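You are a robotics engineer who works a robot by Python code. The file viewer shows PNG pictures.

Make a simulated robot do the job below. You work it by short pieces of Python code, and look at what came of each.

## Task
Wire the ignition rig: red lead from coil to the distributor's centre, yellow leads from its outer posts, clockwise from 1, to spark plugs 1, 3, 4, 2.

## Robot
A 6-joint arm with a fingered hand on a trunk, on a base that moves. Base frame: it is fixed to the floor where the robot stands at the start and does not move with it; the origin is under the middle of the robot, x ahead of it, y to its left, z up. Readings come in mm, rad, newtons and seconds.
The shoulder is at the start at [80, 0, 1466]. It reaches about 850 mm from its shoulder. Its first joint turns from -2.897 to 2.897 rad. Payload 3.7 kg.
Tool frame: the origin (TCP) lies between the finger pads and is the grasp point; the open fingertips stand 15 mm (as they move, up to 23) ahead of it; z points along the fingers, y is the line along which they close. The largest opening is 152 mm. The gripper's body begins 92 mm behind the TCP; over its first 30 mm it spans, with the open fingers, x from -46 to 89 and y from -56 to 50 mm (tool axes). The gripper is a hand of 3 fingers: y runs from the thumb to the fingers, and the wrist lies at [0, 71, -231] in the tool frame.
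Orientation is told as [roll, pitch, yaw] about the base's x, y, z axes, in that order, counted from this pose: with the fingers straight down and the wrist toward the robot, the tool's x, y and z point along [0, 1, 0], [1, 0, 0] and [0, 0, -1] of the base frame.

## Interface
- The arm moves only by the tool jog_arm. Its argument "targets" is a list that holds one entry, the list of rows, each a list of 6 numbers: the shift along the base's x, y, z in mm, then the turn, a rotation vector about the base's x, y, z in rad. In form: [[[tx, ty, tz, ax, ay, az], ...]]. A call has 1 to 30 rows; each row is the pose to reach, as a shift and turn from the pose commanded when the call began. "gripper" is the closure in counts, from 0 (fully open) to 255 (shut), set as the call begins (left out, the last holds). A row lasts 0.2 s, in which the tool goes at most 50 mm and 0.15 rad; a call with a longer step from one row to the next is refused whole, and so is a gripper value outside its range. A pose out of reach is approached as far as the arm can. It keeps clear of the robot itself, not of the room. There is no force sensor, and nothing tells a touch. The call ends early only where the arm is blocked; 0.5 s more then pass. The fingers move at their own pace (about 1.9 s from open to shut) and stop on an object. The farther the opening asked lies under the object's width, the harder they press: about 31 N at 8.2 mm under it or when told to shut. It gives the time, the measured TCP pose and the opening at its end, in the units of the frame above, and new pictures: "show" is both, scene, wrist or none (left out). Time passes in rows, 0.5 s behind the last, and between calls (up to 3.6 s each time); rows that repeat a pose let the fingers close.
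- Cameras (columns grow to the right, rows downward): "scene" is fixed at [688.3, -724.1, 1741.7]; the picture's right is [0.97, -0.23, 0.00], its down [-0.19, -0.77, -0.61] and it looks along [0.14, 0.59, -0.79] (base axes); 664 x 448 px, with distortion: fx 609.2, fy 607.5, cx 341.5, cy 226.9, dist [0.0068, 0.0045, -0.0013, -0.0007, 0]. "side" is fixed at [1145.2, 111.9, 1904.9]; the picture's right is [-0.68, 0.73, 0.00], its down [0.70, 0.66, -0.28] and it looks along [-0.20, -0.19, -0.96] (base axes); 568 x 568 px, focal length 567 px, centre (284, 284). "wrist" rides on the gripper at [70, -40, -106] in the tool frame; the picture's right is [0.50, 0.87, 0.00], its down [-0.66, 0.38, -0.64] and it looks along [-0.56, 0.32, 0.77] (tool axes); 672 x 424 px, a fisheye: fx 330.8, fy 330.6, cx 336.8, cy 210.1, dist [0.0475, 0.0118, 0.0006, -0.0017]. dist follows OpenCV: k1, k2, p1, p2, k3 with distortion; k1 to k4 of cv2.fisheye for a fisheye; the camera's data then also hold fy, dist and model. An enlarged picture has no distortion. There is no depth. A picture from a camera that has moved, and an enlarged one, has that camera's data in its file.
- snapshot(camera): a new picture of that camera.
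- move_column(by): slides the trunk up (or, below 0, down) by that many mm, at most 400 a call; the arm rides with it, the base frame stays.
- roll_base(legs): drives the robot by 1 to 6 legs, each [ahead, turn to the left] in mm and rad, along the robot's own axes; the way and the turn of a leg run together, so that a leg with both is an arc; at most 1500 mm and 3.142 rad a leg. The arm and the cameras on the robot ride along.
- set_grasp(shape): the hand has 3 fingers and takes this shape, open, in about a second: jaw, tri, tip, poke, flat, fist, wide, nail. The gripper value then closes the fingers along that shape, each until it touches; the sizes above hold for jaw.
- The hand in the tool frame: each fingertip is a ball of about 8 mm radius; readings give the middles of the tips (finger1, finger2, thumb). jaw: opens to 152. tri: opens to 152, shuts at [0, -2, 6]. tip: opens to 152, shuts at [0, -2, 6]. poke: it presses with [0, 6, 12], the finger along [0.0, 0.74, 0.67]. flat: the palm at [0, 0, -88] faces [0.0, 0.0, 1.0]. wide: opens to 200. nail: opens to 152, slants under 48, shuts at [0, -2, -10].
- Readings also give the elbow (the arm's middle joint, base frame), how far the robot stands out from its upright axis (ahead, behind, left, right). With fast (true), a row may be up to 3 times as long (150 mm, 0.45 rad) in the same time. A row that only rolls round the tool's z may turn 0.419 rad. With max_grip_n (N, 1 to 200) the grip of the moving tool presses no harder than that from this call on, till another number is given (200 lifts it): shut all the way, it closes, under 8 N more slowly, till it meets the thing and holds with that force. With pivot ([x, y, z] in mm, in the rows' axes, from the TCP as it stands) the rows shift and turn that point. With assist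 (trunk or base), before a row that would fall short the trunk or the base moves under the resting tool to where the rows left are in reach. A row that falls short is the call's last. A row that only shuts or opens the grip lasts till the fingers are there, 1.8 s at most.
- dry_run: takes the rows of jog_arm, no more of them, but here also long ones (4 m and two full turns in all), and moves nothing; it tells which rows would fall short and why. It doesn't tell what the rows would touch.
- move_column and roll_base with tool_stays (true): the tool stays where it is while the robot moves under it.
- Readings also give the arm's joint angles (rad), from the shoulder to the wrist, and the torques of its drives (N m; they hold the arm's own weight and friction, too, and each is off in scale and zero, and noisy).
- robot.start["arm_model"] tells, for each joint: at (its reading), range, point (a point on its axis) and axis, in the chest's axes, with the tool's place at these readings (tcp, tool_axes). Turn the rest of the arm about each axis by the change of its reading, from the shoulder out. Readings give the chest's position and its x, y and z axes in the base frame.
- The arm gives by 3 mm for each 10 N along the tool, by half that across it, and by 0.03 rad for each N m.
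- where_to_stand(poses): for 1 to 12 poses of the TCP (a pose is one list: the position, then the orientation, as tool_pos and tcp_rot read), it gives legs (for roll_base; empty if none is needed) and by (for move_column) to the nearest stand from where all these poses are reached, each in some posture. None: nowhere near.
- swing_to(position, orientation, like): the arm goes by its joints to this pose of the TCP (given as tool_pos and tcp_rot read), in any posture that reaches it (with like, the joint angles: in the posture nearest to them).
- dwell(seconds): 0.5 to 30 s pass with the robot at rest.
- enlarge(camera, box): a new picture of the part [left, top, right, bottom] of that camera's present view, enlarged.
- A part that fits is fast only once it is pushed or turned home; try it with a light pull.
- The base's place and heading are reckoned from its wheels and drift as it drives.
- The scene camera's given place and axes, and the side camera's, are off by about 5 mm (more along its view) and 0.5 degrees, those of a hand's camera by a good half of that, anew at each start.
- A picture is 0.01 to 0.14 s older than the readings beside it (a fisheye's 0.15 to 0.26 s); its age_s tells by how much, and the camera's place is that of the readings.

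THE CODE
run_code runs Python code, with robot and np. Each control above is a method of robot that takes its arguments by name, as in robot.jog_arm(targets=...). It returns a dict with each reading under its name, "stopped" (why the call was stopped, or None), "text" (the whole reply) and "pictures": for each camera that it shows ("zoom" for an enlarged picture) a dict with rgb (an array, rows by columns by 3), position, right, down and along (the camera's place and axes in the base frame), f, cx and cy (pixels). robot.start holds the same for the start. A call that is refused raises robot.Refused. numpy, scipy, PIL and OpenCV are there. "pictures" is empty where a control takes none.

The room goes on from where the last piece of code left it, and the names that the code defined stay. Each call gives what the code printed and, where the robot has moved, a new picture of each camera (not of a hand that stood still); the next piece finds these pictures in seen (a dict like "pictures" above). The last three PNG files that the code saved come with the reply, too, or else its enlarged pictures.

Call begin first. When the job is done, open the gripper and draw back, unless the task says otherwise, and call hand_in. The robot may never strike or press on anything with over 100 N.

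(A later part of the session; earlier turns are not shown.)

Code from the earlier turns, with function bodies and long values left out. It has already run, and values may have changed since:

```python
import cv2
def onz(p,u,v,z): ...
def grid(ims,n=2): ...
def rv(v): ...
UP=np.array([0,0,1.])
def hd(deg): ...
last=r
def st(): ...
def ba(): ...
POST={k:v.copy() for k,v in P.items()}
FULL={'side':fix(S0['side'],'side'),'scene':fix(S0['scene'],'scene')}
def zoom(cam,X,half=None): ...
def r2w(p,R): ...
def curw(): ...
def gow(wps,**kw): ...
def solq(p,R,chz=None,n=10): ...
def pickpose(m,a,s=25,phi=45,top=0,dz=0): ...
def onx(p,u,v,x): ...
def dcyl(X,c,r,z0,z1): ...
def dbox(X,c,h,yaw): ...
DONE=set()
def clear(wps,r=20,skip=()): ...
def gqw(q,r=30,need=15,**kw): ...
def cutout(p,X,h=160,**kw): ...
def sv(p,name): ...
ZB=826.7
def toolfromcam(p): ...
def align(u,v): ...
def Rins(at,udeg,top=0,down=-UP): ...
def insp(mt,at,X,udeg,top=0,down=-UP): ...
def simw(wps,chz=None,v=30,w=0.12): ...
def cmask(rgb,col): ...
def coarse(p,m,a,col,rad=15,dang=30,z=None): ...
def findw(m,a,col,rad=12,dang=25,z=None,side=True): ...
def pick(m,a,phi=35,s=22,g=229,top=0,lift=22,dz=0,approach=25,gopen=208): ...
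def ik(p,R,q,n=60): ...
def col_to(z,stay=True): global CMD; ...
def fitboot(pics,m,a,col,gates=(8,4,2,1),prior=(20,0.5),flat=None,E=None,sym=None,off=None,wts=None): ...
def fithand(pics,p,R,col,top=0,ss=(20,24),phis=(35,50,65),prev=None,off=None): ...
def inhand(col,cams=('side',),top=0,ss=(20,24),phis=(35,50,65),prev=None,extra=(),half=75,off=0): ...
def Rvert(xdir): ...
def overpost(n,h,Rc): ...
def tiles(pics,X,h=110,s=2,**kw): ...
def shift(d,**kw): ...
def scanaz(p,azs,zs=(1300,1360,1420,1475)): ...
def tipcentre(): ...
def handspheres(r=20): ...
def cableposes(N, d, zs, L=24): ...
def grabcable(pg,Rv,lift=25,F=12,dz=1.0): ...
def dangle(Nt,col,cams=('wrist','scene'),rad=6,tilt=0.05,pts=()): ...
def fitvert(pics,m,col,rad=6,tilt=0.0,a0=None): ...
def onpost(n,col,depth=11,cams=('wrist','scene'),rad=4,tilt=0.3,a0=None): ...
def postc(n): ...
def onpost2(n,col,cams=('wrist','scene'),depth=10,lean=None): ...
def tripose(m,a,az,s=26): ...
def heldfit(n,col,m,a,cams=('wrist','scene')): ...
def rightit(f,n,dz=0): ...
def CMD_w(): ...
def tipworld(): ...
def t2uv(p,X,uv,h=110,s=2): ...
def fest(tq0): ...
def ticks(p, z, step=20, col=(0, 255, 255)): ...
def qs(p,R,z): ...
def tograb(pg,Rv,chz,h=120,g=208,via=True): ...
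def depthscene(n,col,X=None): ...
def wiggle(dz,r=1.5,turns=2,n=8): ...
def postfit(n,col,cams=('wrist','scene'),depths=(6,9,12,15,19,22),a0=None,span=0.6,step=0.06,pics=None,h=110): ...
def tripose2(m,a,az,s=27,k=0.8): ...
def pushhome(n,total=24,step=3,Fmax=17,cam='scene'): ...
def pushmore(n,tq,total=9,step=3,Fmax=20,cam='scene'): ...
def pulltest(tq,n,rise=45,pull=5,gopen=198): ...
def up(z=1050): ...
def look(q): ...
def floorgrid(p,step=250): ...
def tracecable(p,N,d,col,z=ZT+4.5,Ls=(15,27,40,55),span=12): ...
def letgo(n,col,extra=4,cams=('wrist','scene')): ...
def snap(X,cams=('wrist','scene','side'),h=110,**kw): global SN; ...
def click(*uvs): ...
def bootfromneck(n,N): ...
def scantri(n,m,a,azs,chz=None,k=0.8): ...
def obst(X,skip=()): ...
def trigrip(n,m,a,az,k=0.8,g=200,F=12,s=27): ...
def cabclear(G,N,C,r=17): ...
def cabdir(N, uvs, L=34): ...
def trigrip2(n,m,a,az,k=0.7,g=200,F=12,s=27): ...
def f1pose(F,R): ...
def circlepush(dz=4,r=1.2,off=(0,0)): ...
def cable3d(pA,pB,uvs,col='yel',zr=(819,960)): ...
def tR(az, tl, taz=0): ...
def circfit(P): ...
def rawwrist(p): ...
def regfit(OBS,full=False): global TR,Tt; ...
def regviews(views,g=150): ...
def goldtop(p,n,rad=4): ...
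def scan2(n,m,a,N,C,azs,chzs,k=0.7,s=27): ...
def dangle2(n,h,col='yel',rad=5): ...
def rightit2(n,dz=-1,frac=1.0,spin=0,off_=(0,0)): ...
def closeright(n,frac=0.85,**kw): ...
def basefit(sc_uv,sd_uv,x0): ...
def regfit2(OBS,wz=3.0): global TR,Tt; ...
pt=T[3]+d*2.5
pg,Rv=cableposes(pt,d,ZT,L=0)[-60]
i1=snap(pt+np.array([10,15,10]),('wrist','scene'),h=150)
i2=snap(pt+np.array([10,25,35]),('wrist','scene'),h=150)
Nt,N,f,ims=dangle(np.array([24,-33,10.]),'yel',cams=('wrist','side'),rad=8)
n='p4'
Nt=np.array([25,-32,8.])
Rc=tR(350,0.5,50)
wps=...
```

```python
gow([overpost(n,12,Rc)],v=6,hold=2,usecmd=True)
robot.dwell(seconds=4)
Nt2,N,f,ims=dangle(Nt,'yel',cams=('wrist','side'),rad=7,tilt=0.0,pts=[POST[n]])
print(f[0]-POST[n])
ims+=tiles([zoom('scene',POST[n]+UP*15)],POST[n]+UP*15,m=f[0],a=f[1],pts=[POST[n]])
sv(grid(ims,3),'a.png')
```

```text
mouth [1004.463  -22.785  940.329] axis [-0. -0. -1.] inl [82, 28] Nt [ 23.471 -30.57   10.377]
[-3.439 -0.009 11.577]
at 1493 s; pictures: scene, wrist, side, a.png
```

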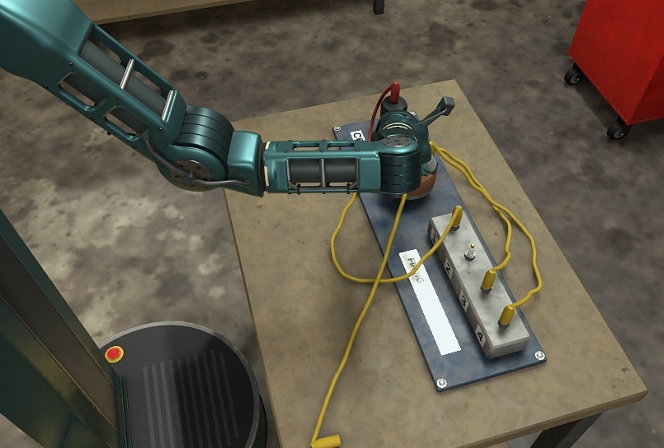

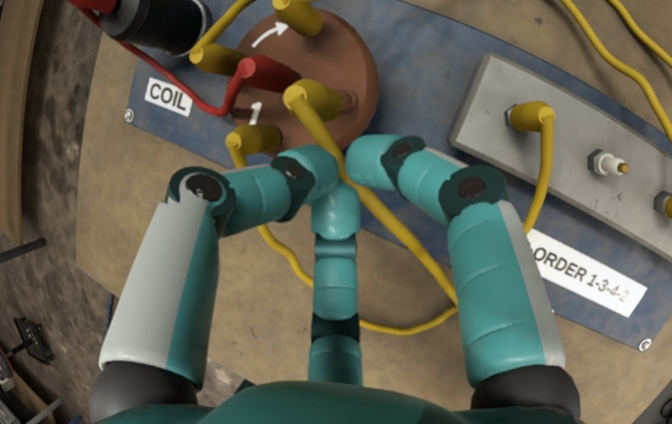

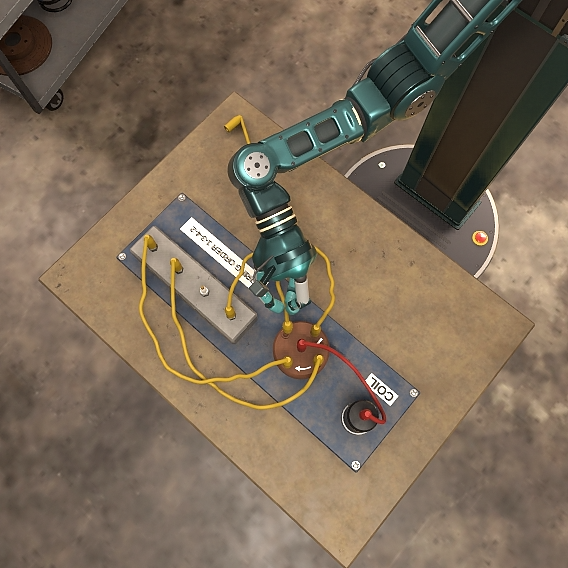

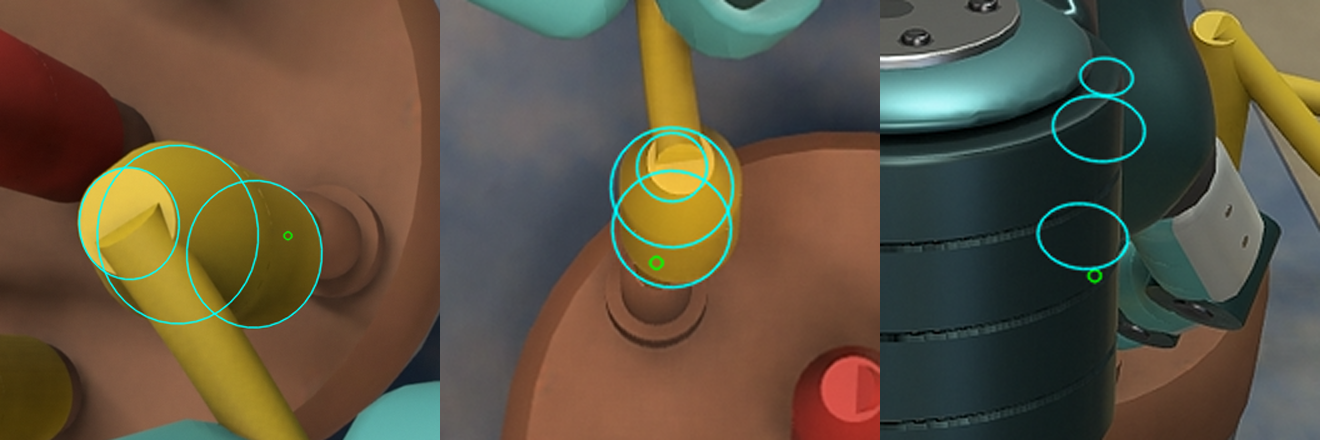

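```python
ims=snap(np.array([755,-455,ZB]),('scene','side'),h=170,pts=[[679,-489,818],[800,-485,818],[740,-487,818]])
sv(grid(ims,2),'a.png')
print(onz(FULL['side'],240,117,ZB),onz(FULL['side'],225,129,ZB))
```

```text
[ 716.875 -432.796  826.7  ] [ 759.899 -435.75   826.7  ]
at 1493 s; pictures: a.png
```

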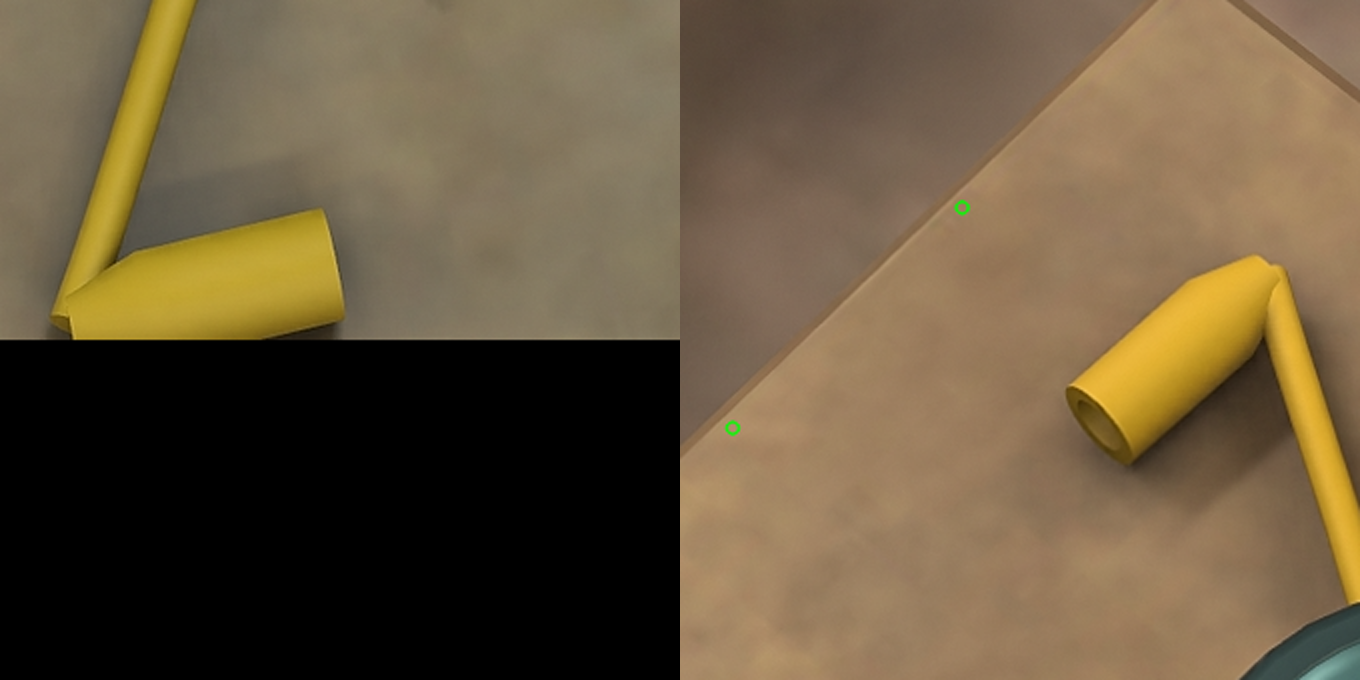

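```python
Nt=Nt2
shift([3.8,-0.4,-5],v=2);robot.dwell(seconds=4)
Nt2,N,f,ims=dangle(Nt,'yel',cams=('wrist','side'),rad=5,tilt=0.0,pts=[POST[n]])
print(f[0]-POST[n])
sv(grid([cv2.resize(i,None,fx=1.5,fy=1.5) for i in ims],2),'a.png')
```

```text
mouth [1007.456  -21.761  934.696] axis [-0. -0. -1.] inl [87, 15] Nt [ 23.747 -30.71    9.554]
[-0.446  1.015  5.944]
at 1498 s; pictures: scene, wrist, side, a.png
```

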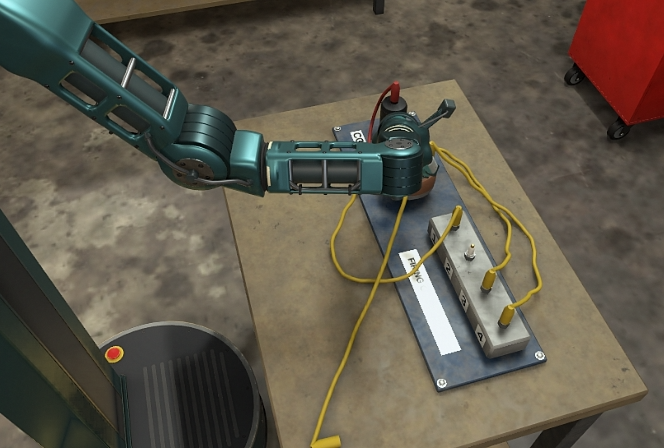

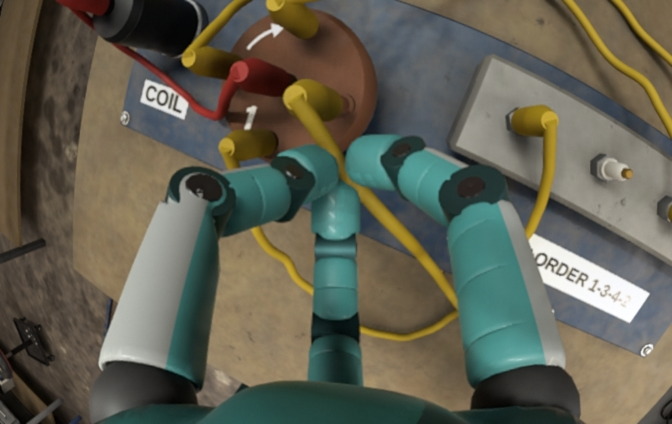

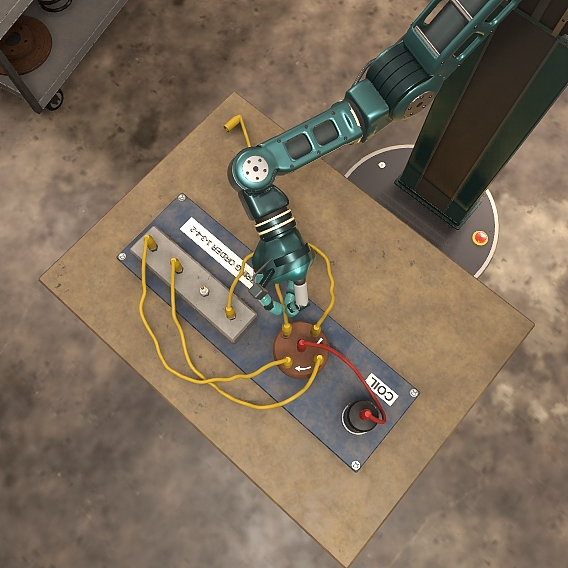

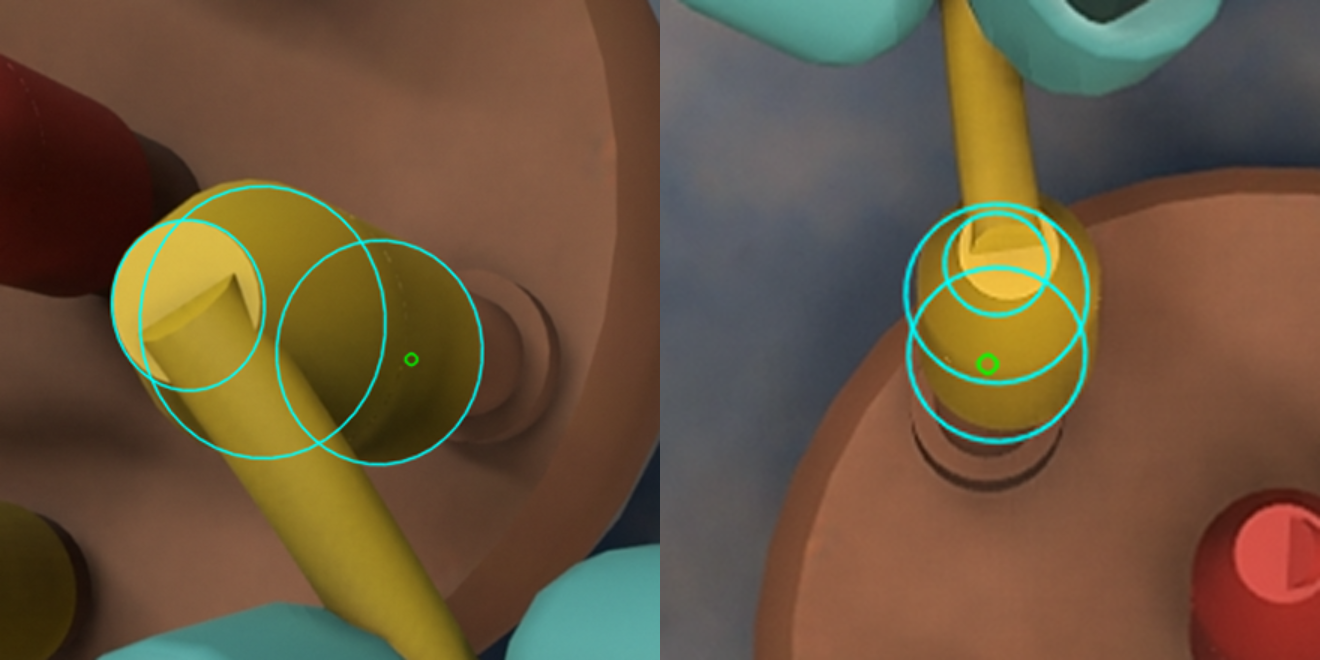

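```python
shift([2.0,-0.7,-1.5],v=1.5);robot.dwell(seconds=3)
i0=snap(POST[n]+UP*20,('wrist','side'),h=110,m=POST[n]+UP*4.5,a=-UP,pts=[POST[n]])
shift([0,0,-7],v=1.5);robot.dwell(seconds=1)
i1=snap(POST[n]+UP*13,('wrist','side'),h=110,m=POST[n]-UP*2.5,a=-UP,pts=[POST[n]])
sv(grid(i0+i1,2),'a.png')
```

```text
at 1504 s; pictures: scene, wrist, side, a.png
```

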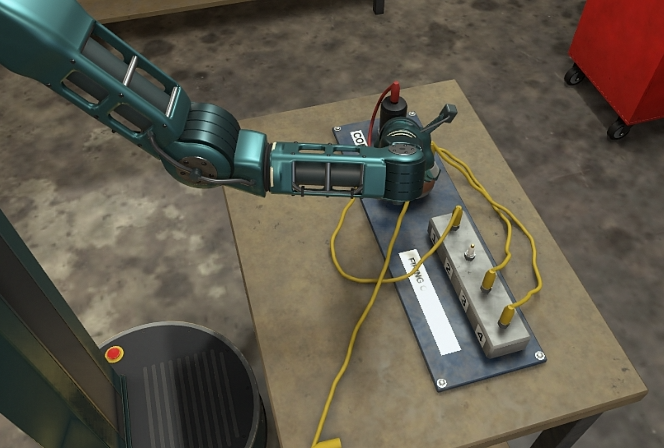

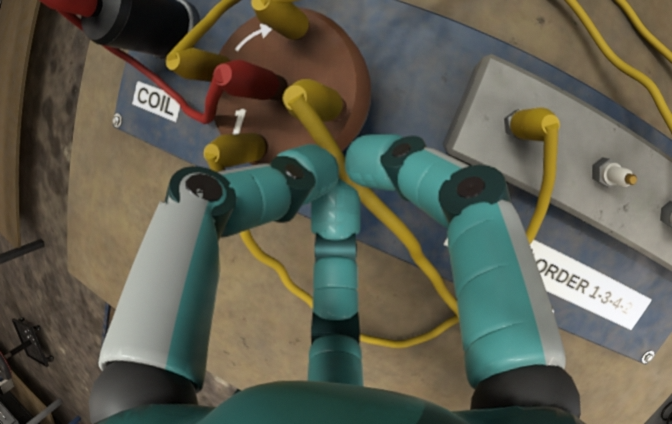

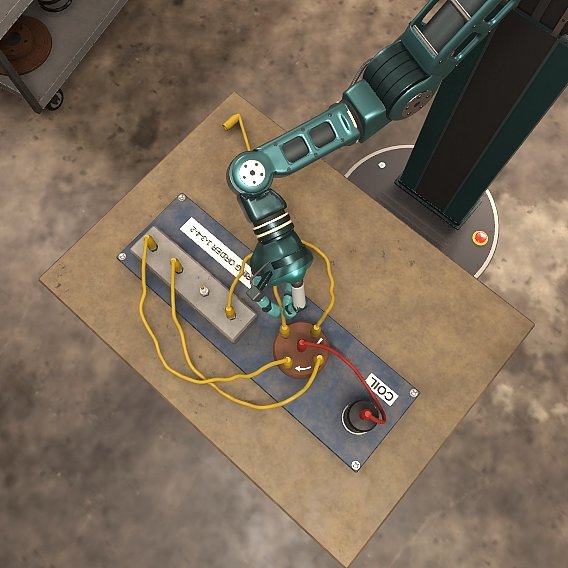

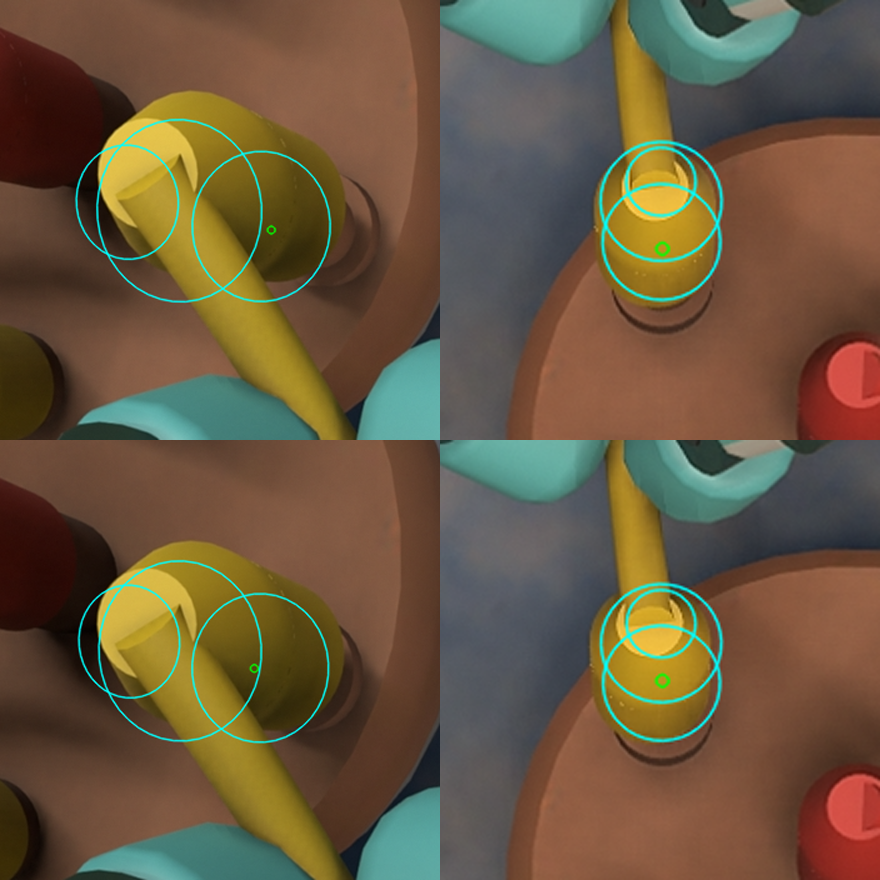

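```python
shift([-0.6,0.8,-5],v=1.5)
i0=snap(POST[n]+UP*10,('wrist','side'),h=110,m=POST[n]-UP*7.5,a=-UP,pts=[POST[n]])
circlepush(3,1.2)
i1=snap(POST[n]+UP*10,('wrist','side'),h=110,m=POST[n]-UP*10,a=-UP,pts=[POST[n]])
sv(grid(i0+i1,2),'a.png')
```

```text
at 1508 s; pictures: scene, wrist, side, a.png
```

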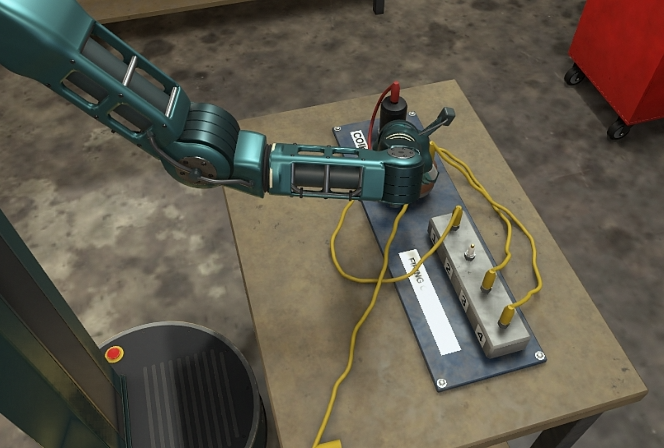

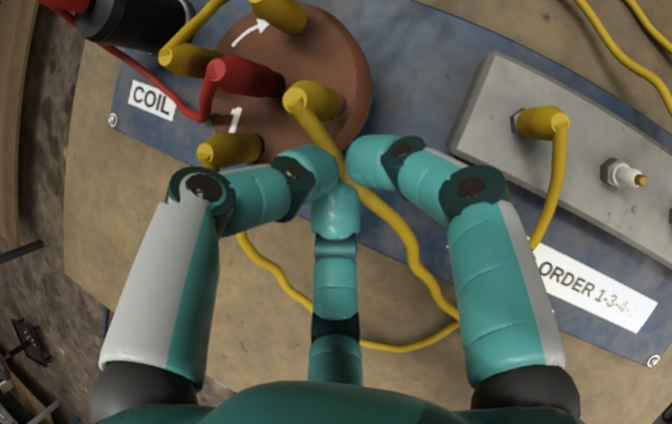

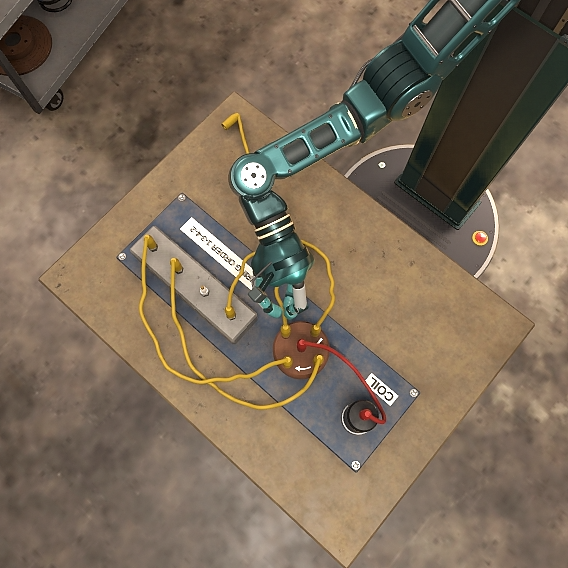

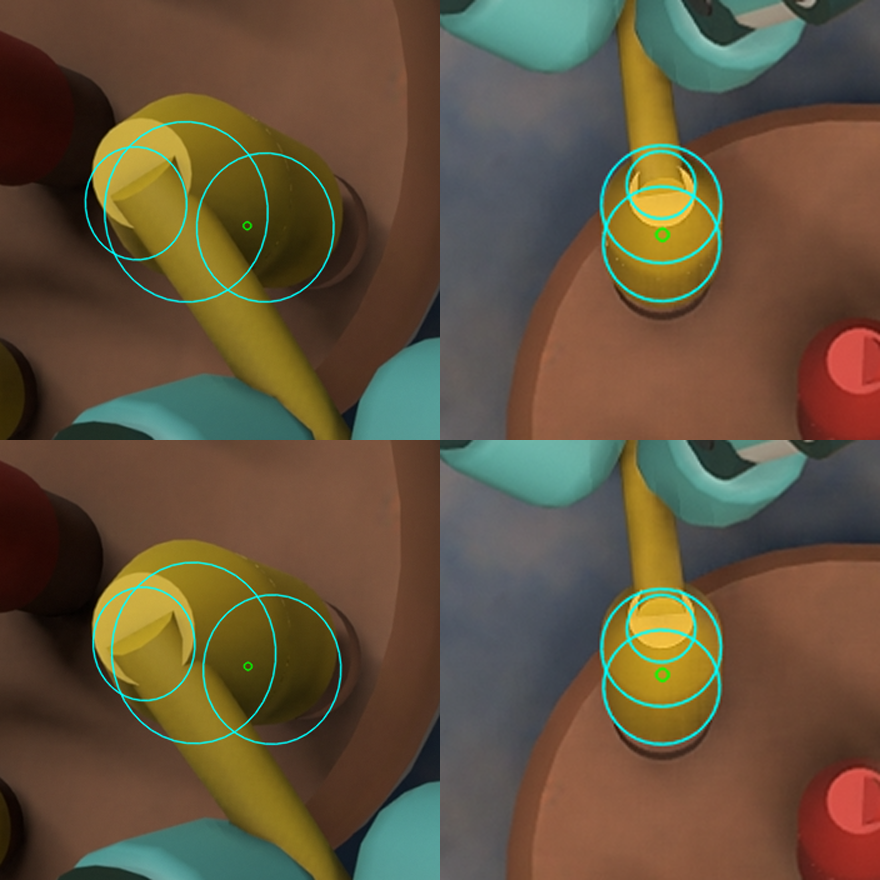

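```python
shift([-1.0,-1.2,0],v=1.5)
shift([0,0,0],gripper=228,hold=4)
i0=snap(POST[n]+UP*10,('wrist','side'),h=110,m=POST[n]-UP*8,a=-UP,pts=[POST[n]])
shift([0,0,0],gripper=215,hold=5)
i1=snap(POST[n]+UP*10,('wrist','side'),h=110,m=POST[n]-UP*8,a=-UP,pts=[POST[n]])
sv(grid(i0+i1,2),'a.png')
```

```text
at 1512 s; pictures: scene, wrist, side, a.png
```

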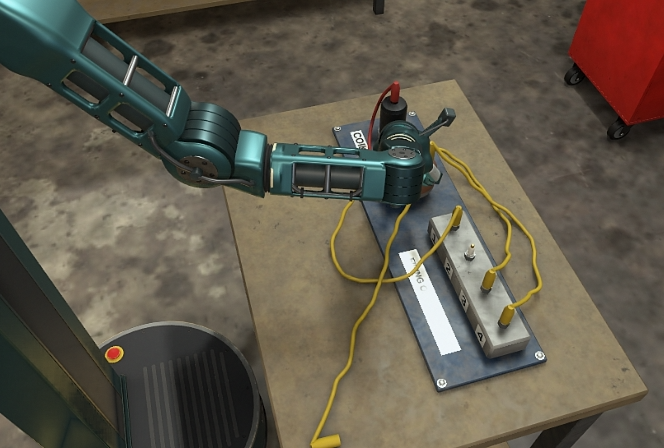

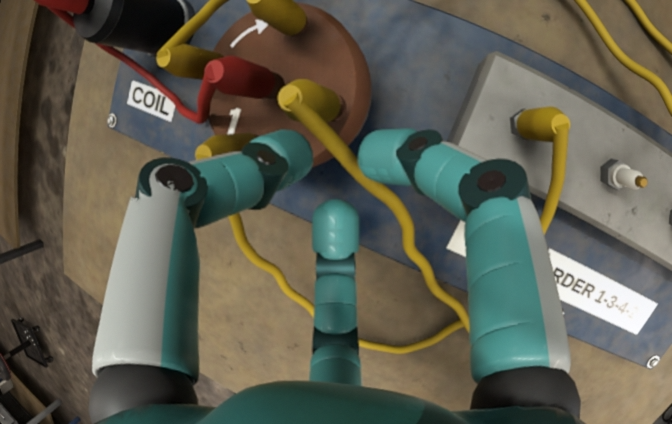

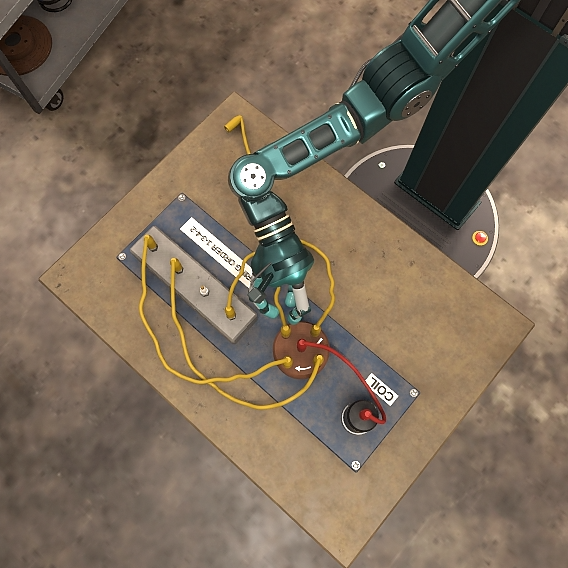

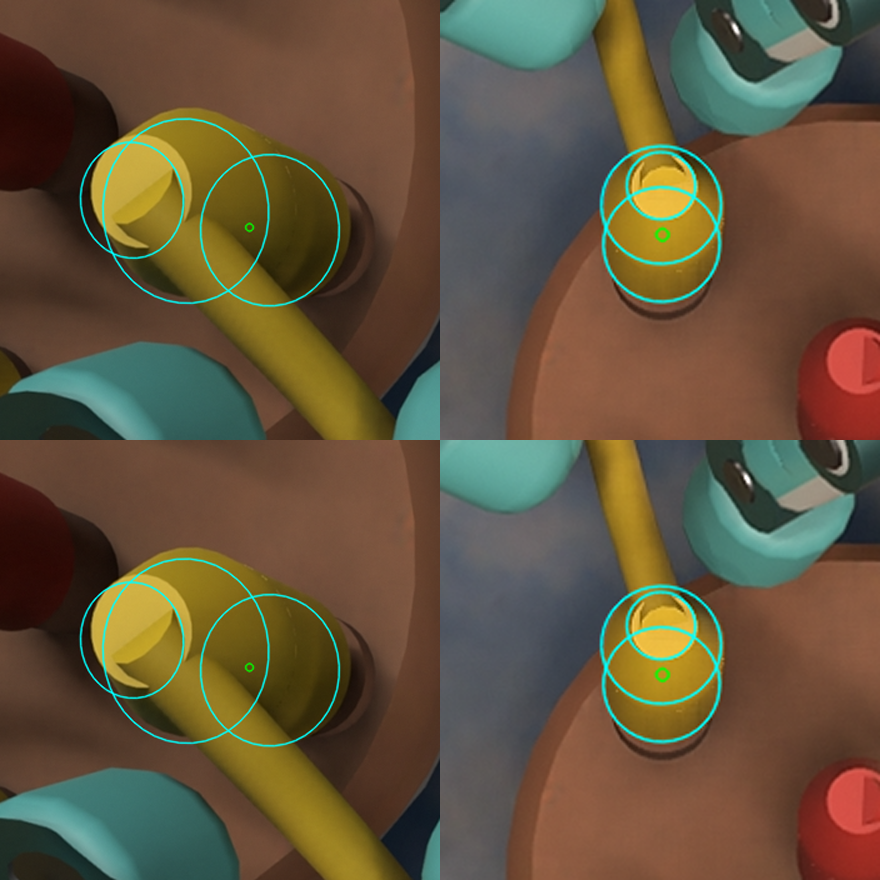

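```python
shift([-5,-6,16],v=3);shift([-8,-8,24],v=5)
p,R=curw()
wps=[(p+[-5,0,25],R),(np.array([985,0,1025.]),tR(325,0.3,350))]
print(simw(wps));gow(wps,v=10,w=0.08,hold=2,usecmd=True,gripper=203)
ims=snap(POST[n]+UP*20,('scene','side','wrist'),h=110,pts=[POST[n]])
sv(grid(ims,3),'a.png')
```

```text
((True, 0.35493885857025553, array([-0.004,  0.453,  0.   ,  1.584,  0.493, -1.321,  2.189])), [(51.8, 'c'), (54.6, 'p1'), (68.7, 'p2')])
at 1518 s; pictures: scene, wrist, side, a.png
```

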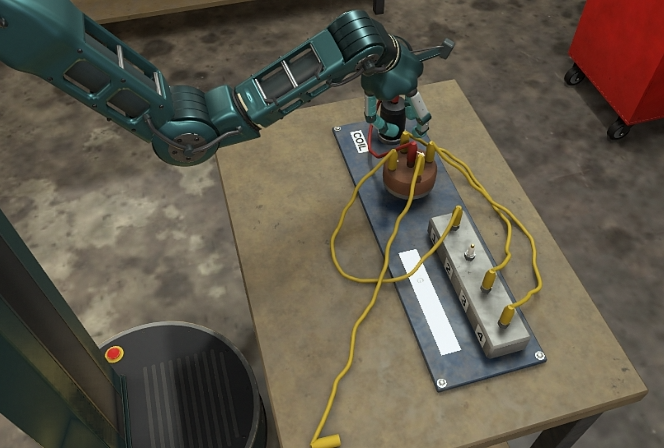

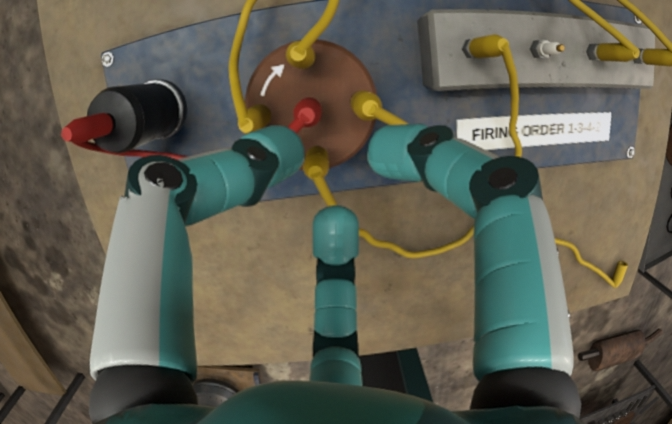

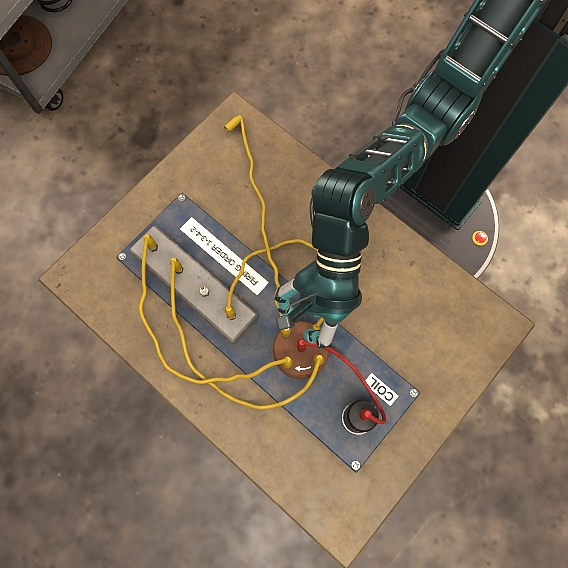

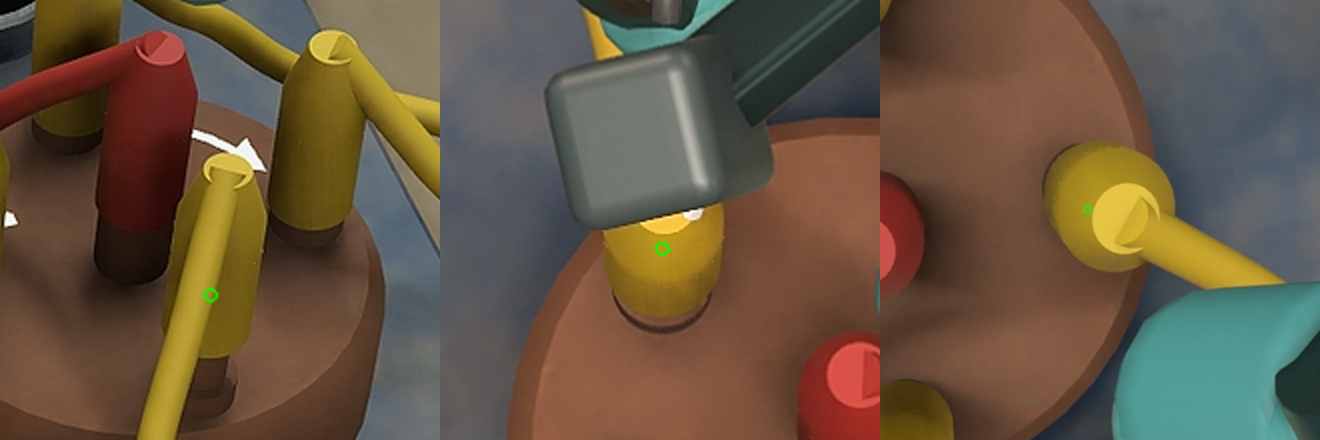

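```python
r_=click((228,170),None,(1126,218));print(r_)
N=r_[0];m,a=bootfromneck(n,N);print(N-POST[n],m-POST[n],a)
C=cabdir(N,[(168,400),None,(1240,270)])
scan2(n,m,a,N,C,[300,310,320,330,340],[1445,1400],k=0.8,s=29)
```

```text
(array([1008.432,  -24.142,  963.446]), [1.1, 1.1])
[ 0.53  -1.366 34.694] [ 0.    0.   -6.78] [-0.013  0.033 -0.999]
cable az 70.8519738578396 elev -63.929608549061754 cond 0.10522490483396574
300 cab -0.4 [(10.2, 'p1'), (10.9, 'p3')] end [(5.9, 'p1')] [(1445, [(0.46, 2.55)], [(0.5, 2.5)]), (1400, [(0.39, 2.61)], [(0.42, 2.58)])]
310 cab -1.5 [(8.5, 'p3'), (11.4, 'c')] end [(4.8, 'p3')] [(1445, [(0.67, 2.33)], [(0.74, 2.26)]), (1400, [], [(0.63, 2.37)])]
320 cab -2.3 [(7.2, 'c'), (7.9, 'p3')] end [(4.3, 'p3')] [(1445, [(0.81, 2.13)], [(0.64, 2.04)]), (1400, [(0.68, 2.23)], [(0.8, 2.17)])]
330 cab -2.9 [(3.1, 'c'), (9.2, 'p3')] end [(0.9, 'c')] [(1445, [(0.7, 1.93)], [(0.48, 1.81)]), (1400, [(0.62, 2.05)], [(0.73, 1.98)])]
340 cab -3.0 [(-1.9, 'c'), (12.1, 'p3')] end [(-4.0, 'c')] [(1445, [(0.53, 1.72)], []), (1400, [(0.55, 1.87)], [(0.67, 1.79)])]
at 1518 s; pictures: none, as the robot has not moved
```

```python
col_to(1405)
m=POST[n]-UP*7.5+np.array([0.5,-0.5,0]);a=-UP
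ims=trigrip2(n,m,a,313,k=0.8,s=29,g=205)
st();sv(grid(ims,2),'a.png')
```

```text
(True, 0.538522532627937)
at [-0.058  0.4   -2.258]
pos [1013.8, 56.9, 950.5] rot [0.0, 0.003, -2.425] gap 28.9 tips [[19.6, 11.3, 6.1], [-20.7, 12.4, 5.1], [-0.5, -22.6, 6.7]]
  q [0.054, 0.691, 0.0, 1.063, 0.483, -1.243, 2.351] tq [-0.13, 11.87, -0.34, 5.23, 0.15, 0.68, 0.09] chest [373.2, 26.9, 1408.5] base [368.3, 24.0, 0.016] elbow [700.2, 18.6, 1167.1]
at 1524 s; pictures: scene, wrist, side, a.png
```

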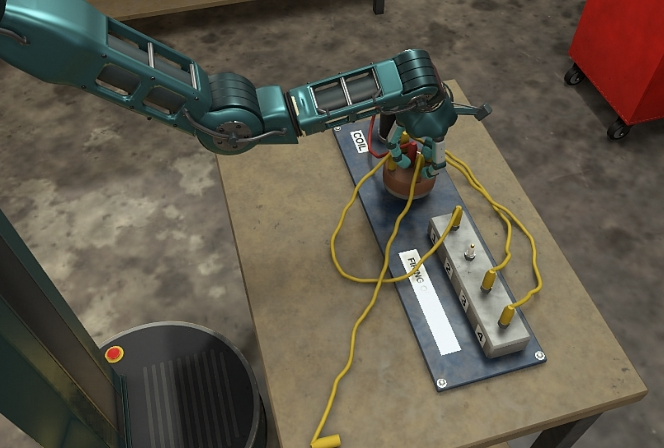

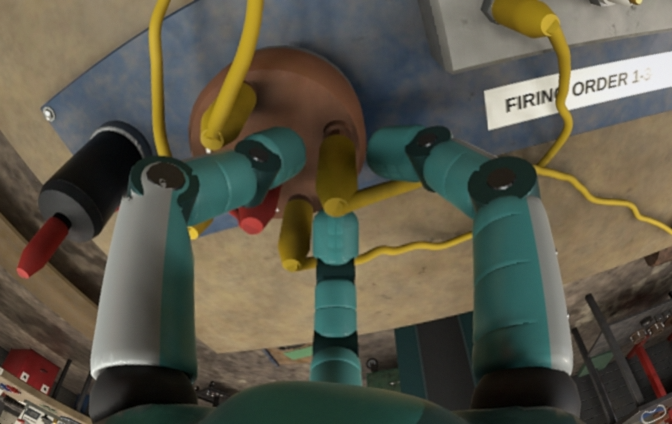

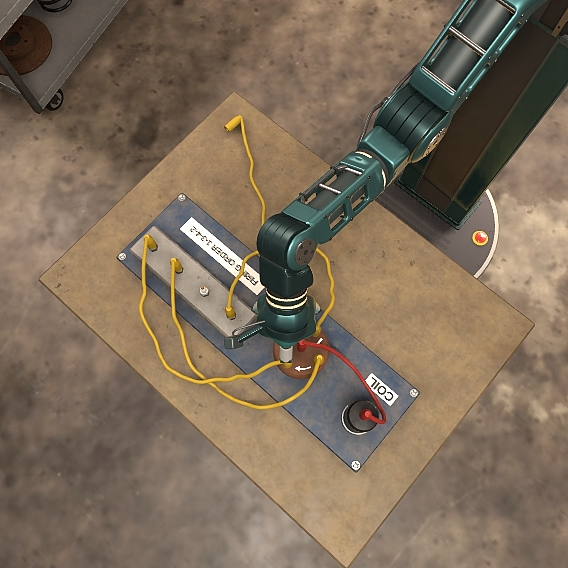

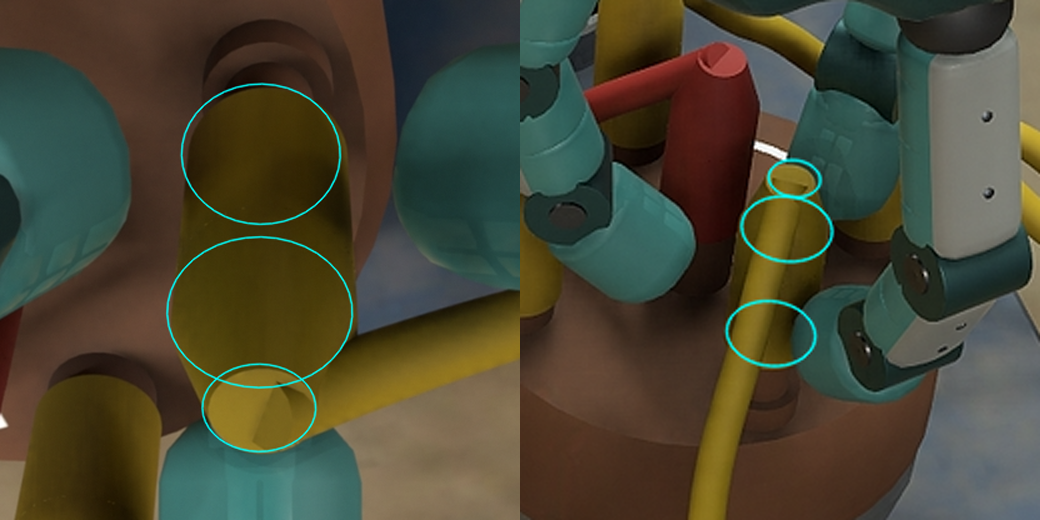

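```python
shift([0,-0.4,2],v=2)
shift([0,0,0],gripper=235,max_grip_n=12,hold=5);c,rr=tipcentre();print(last['fingertips'],c,rr,tipworld()[0]-POST[n])
ims=snap(POST[n]+UP*10,('wrist','scene'),h=130,m=POST[n]-UP*7.5,a=-UP,pts=[POST[n]])
sv(grid(ims,2),'a.png')
```

```text
[[12.7, 7.1, 5.1], [-13.2, 7.2, 6.7], [-0.7, -12.9, 6.5]] [-0.273  1.303  0.   ] 14.20905653464243 [ 0.236 -1.75  20.338]
at 1527 s; pictures: scene, wrist, side, a.png
```

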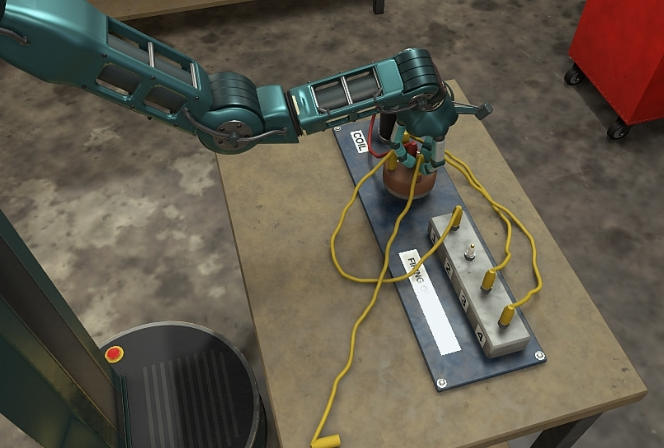

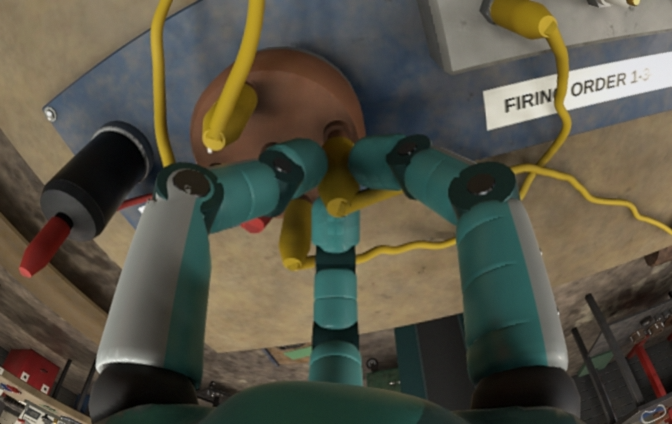

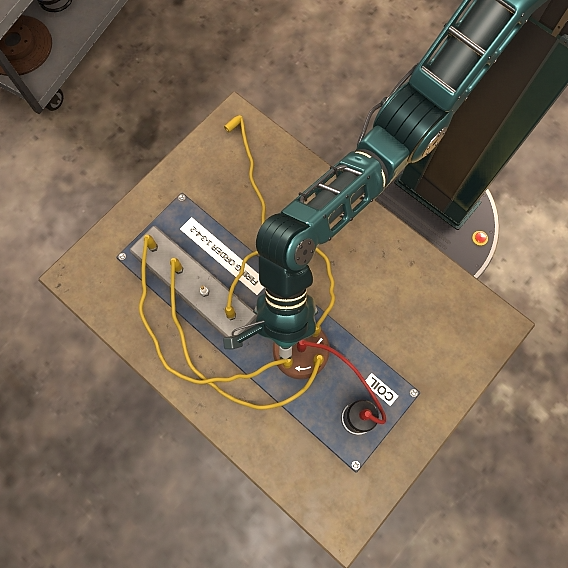

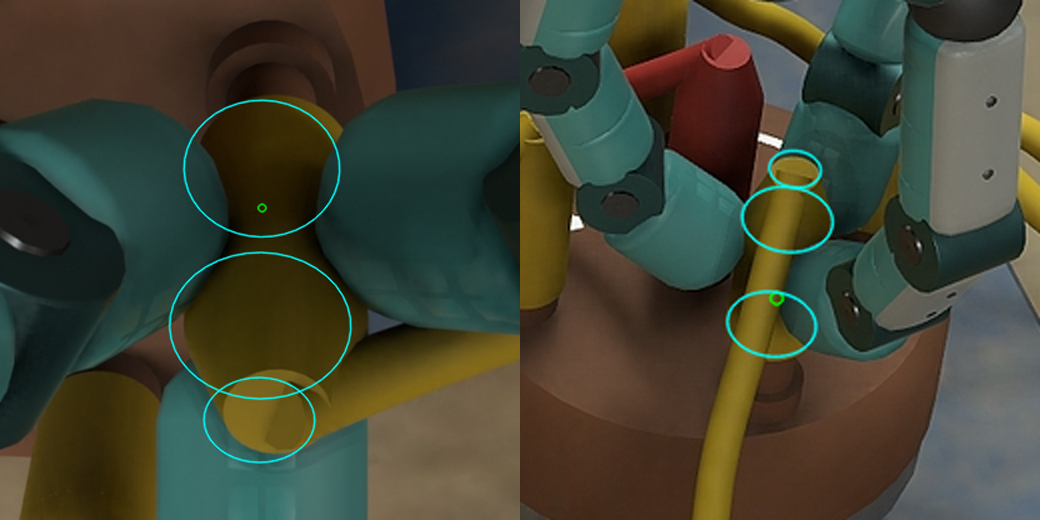

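```python
shift([0,0.4,0],v=1)
ims,tq=pushhome(n,total=9)
shift([0,0,0],gripper=240,max_grip_n=15,hold=3)
ims+=pushmore(n,tq,total=18,Fmax=16)
sv(grid(ims,5),'a.png')
```

```text
cmd -0.1 act -1.5 F 0.5 off 1.6 r 14.4
cmd -3.1 act -1.9 F 3.6 off 1.3 r 14.2
cmd -6.1 act -6.2 F 3.1 off 1.9 r 13.9
cmd -2.4 act -0.8 F 5.0 off 1.4 r 13.5
cmd -5.4 act -2.1 F 6.3 off 1.4 r 13.5
cmd -8.4 act -4.4 F 8.6 off 1.4 r 13.5
cmd -11.4 act -4.8 F 10.7 off 1.4 r 13.5
cmd -14.4 act -7.8 F 8.6 off 1.4 r 13.5
cmd -17.4 act -8.6 F 11.1 off 1.5 r 13.6
at 1541 s; pictures: scene, wrist, side, a.png
```

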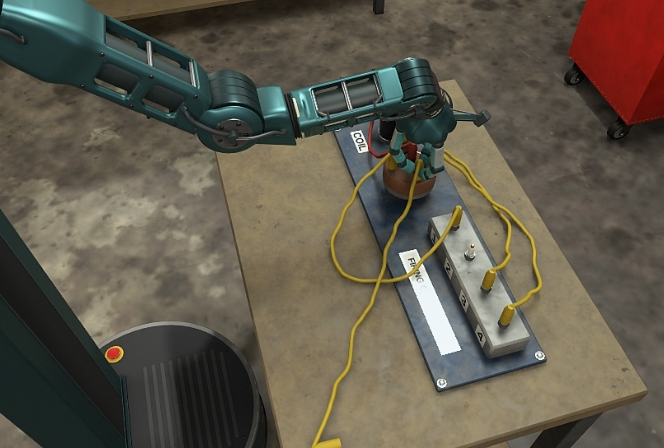

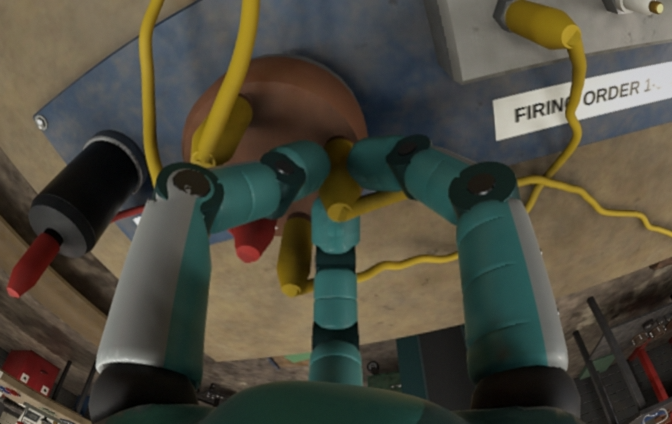

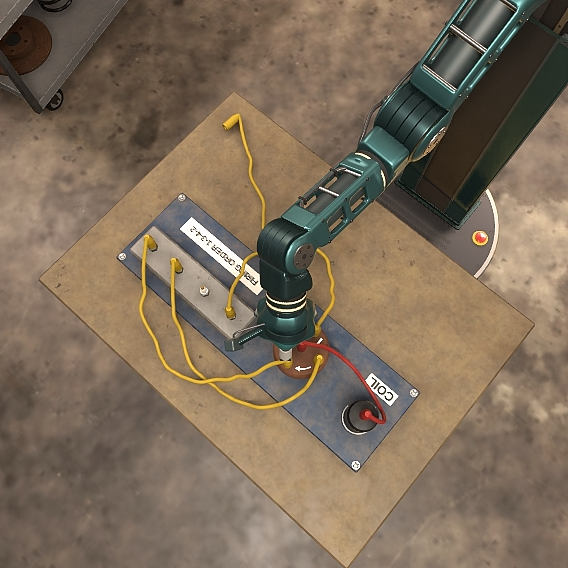

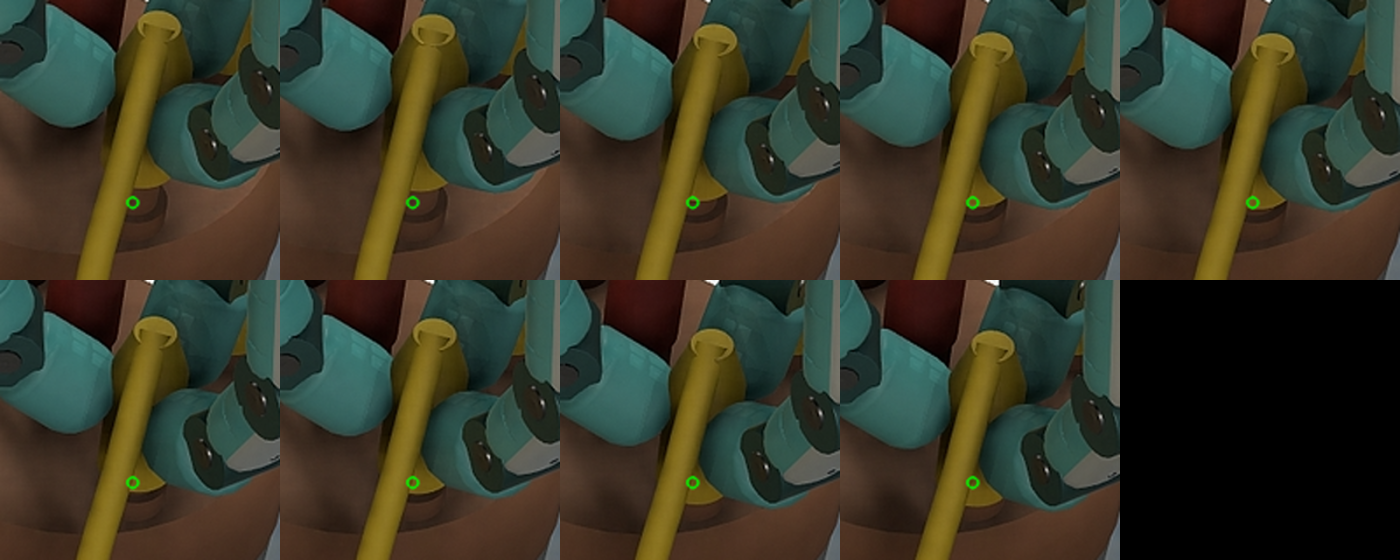

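```python
ims=pushmore(n,tq,total=6,Fmax=14.5)
pulltest(tq,n,gopen=207,rise=55,pull=4)
p,R=curw();wps=[(p+[-20,15,30],tR(320,0.25,0))];print(simw(wps));gow(wps,v=10,hold=2)
d_,dx,im=depthscene(n,'yel');print('depth',d_,dx)
sv(grid(ims+[cv2.resize(im,(320,320))],3),'a.png')
```

```text
cmd -11.8 act -0.7 F 13.2 off 1.8 r 14.1
cmd -14.8 act -3.9 F 13.5 off 1.7 r 14.0
neutral F 3.2 pull F 1.8 rose 0.5
((True, 0.6171902961484812, array([ 0.036,  0.509,  0.   ,  1.597,  0.517, -1.384,  2.306])), [(28.3, 'c'), (39.7, 'p1'), (43.1, 'p3')])
depth 22.5 0
at 1552 s; pictures: scene, wrist, side, a.png
```

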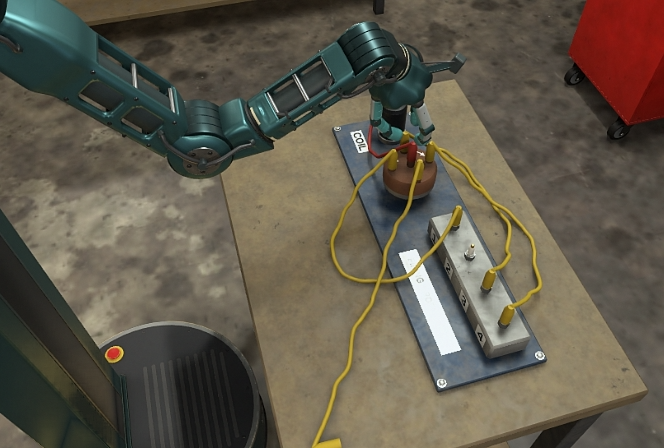

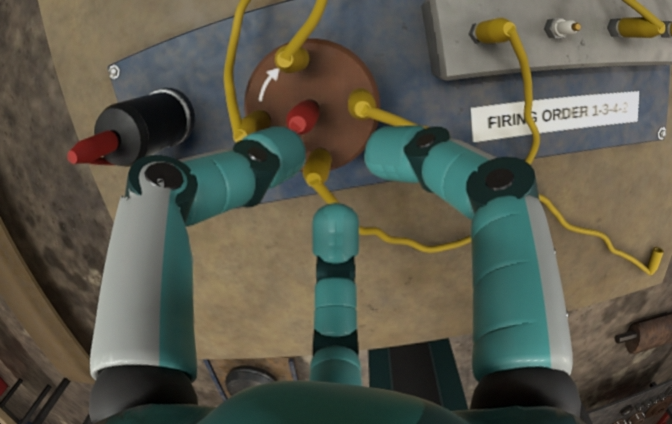

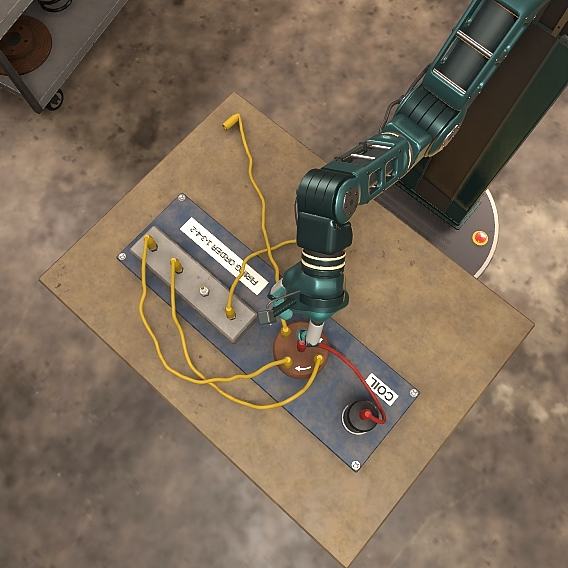

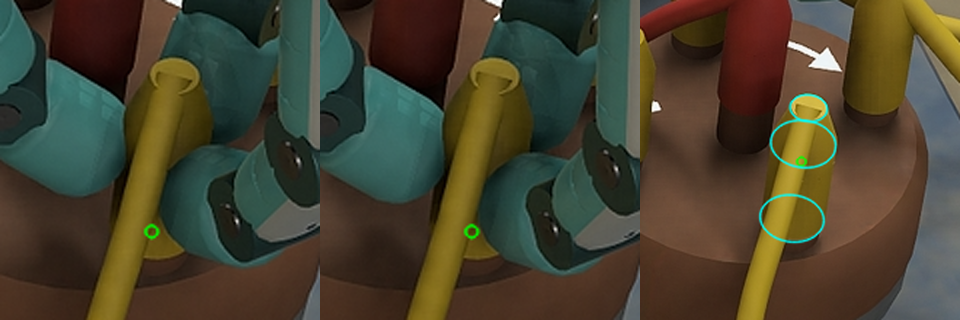

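```python
DONE.add('p4')
ims=snap(np.array([750,-420,ZB]),('scene','side'),h=170)
sv(grid(ims,2),'a.png')
```

```text
at 1552 s; pictures: a.png
```

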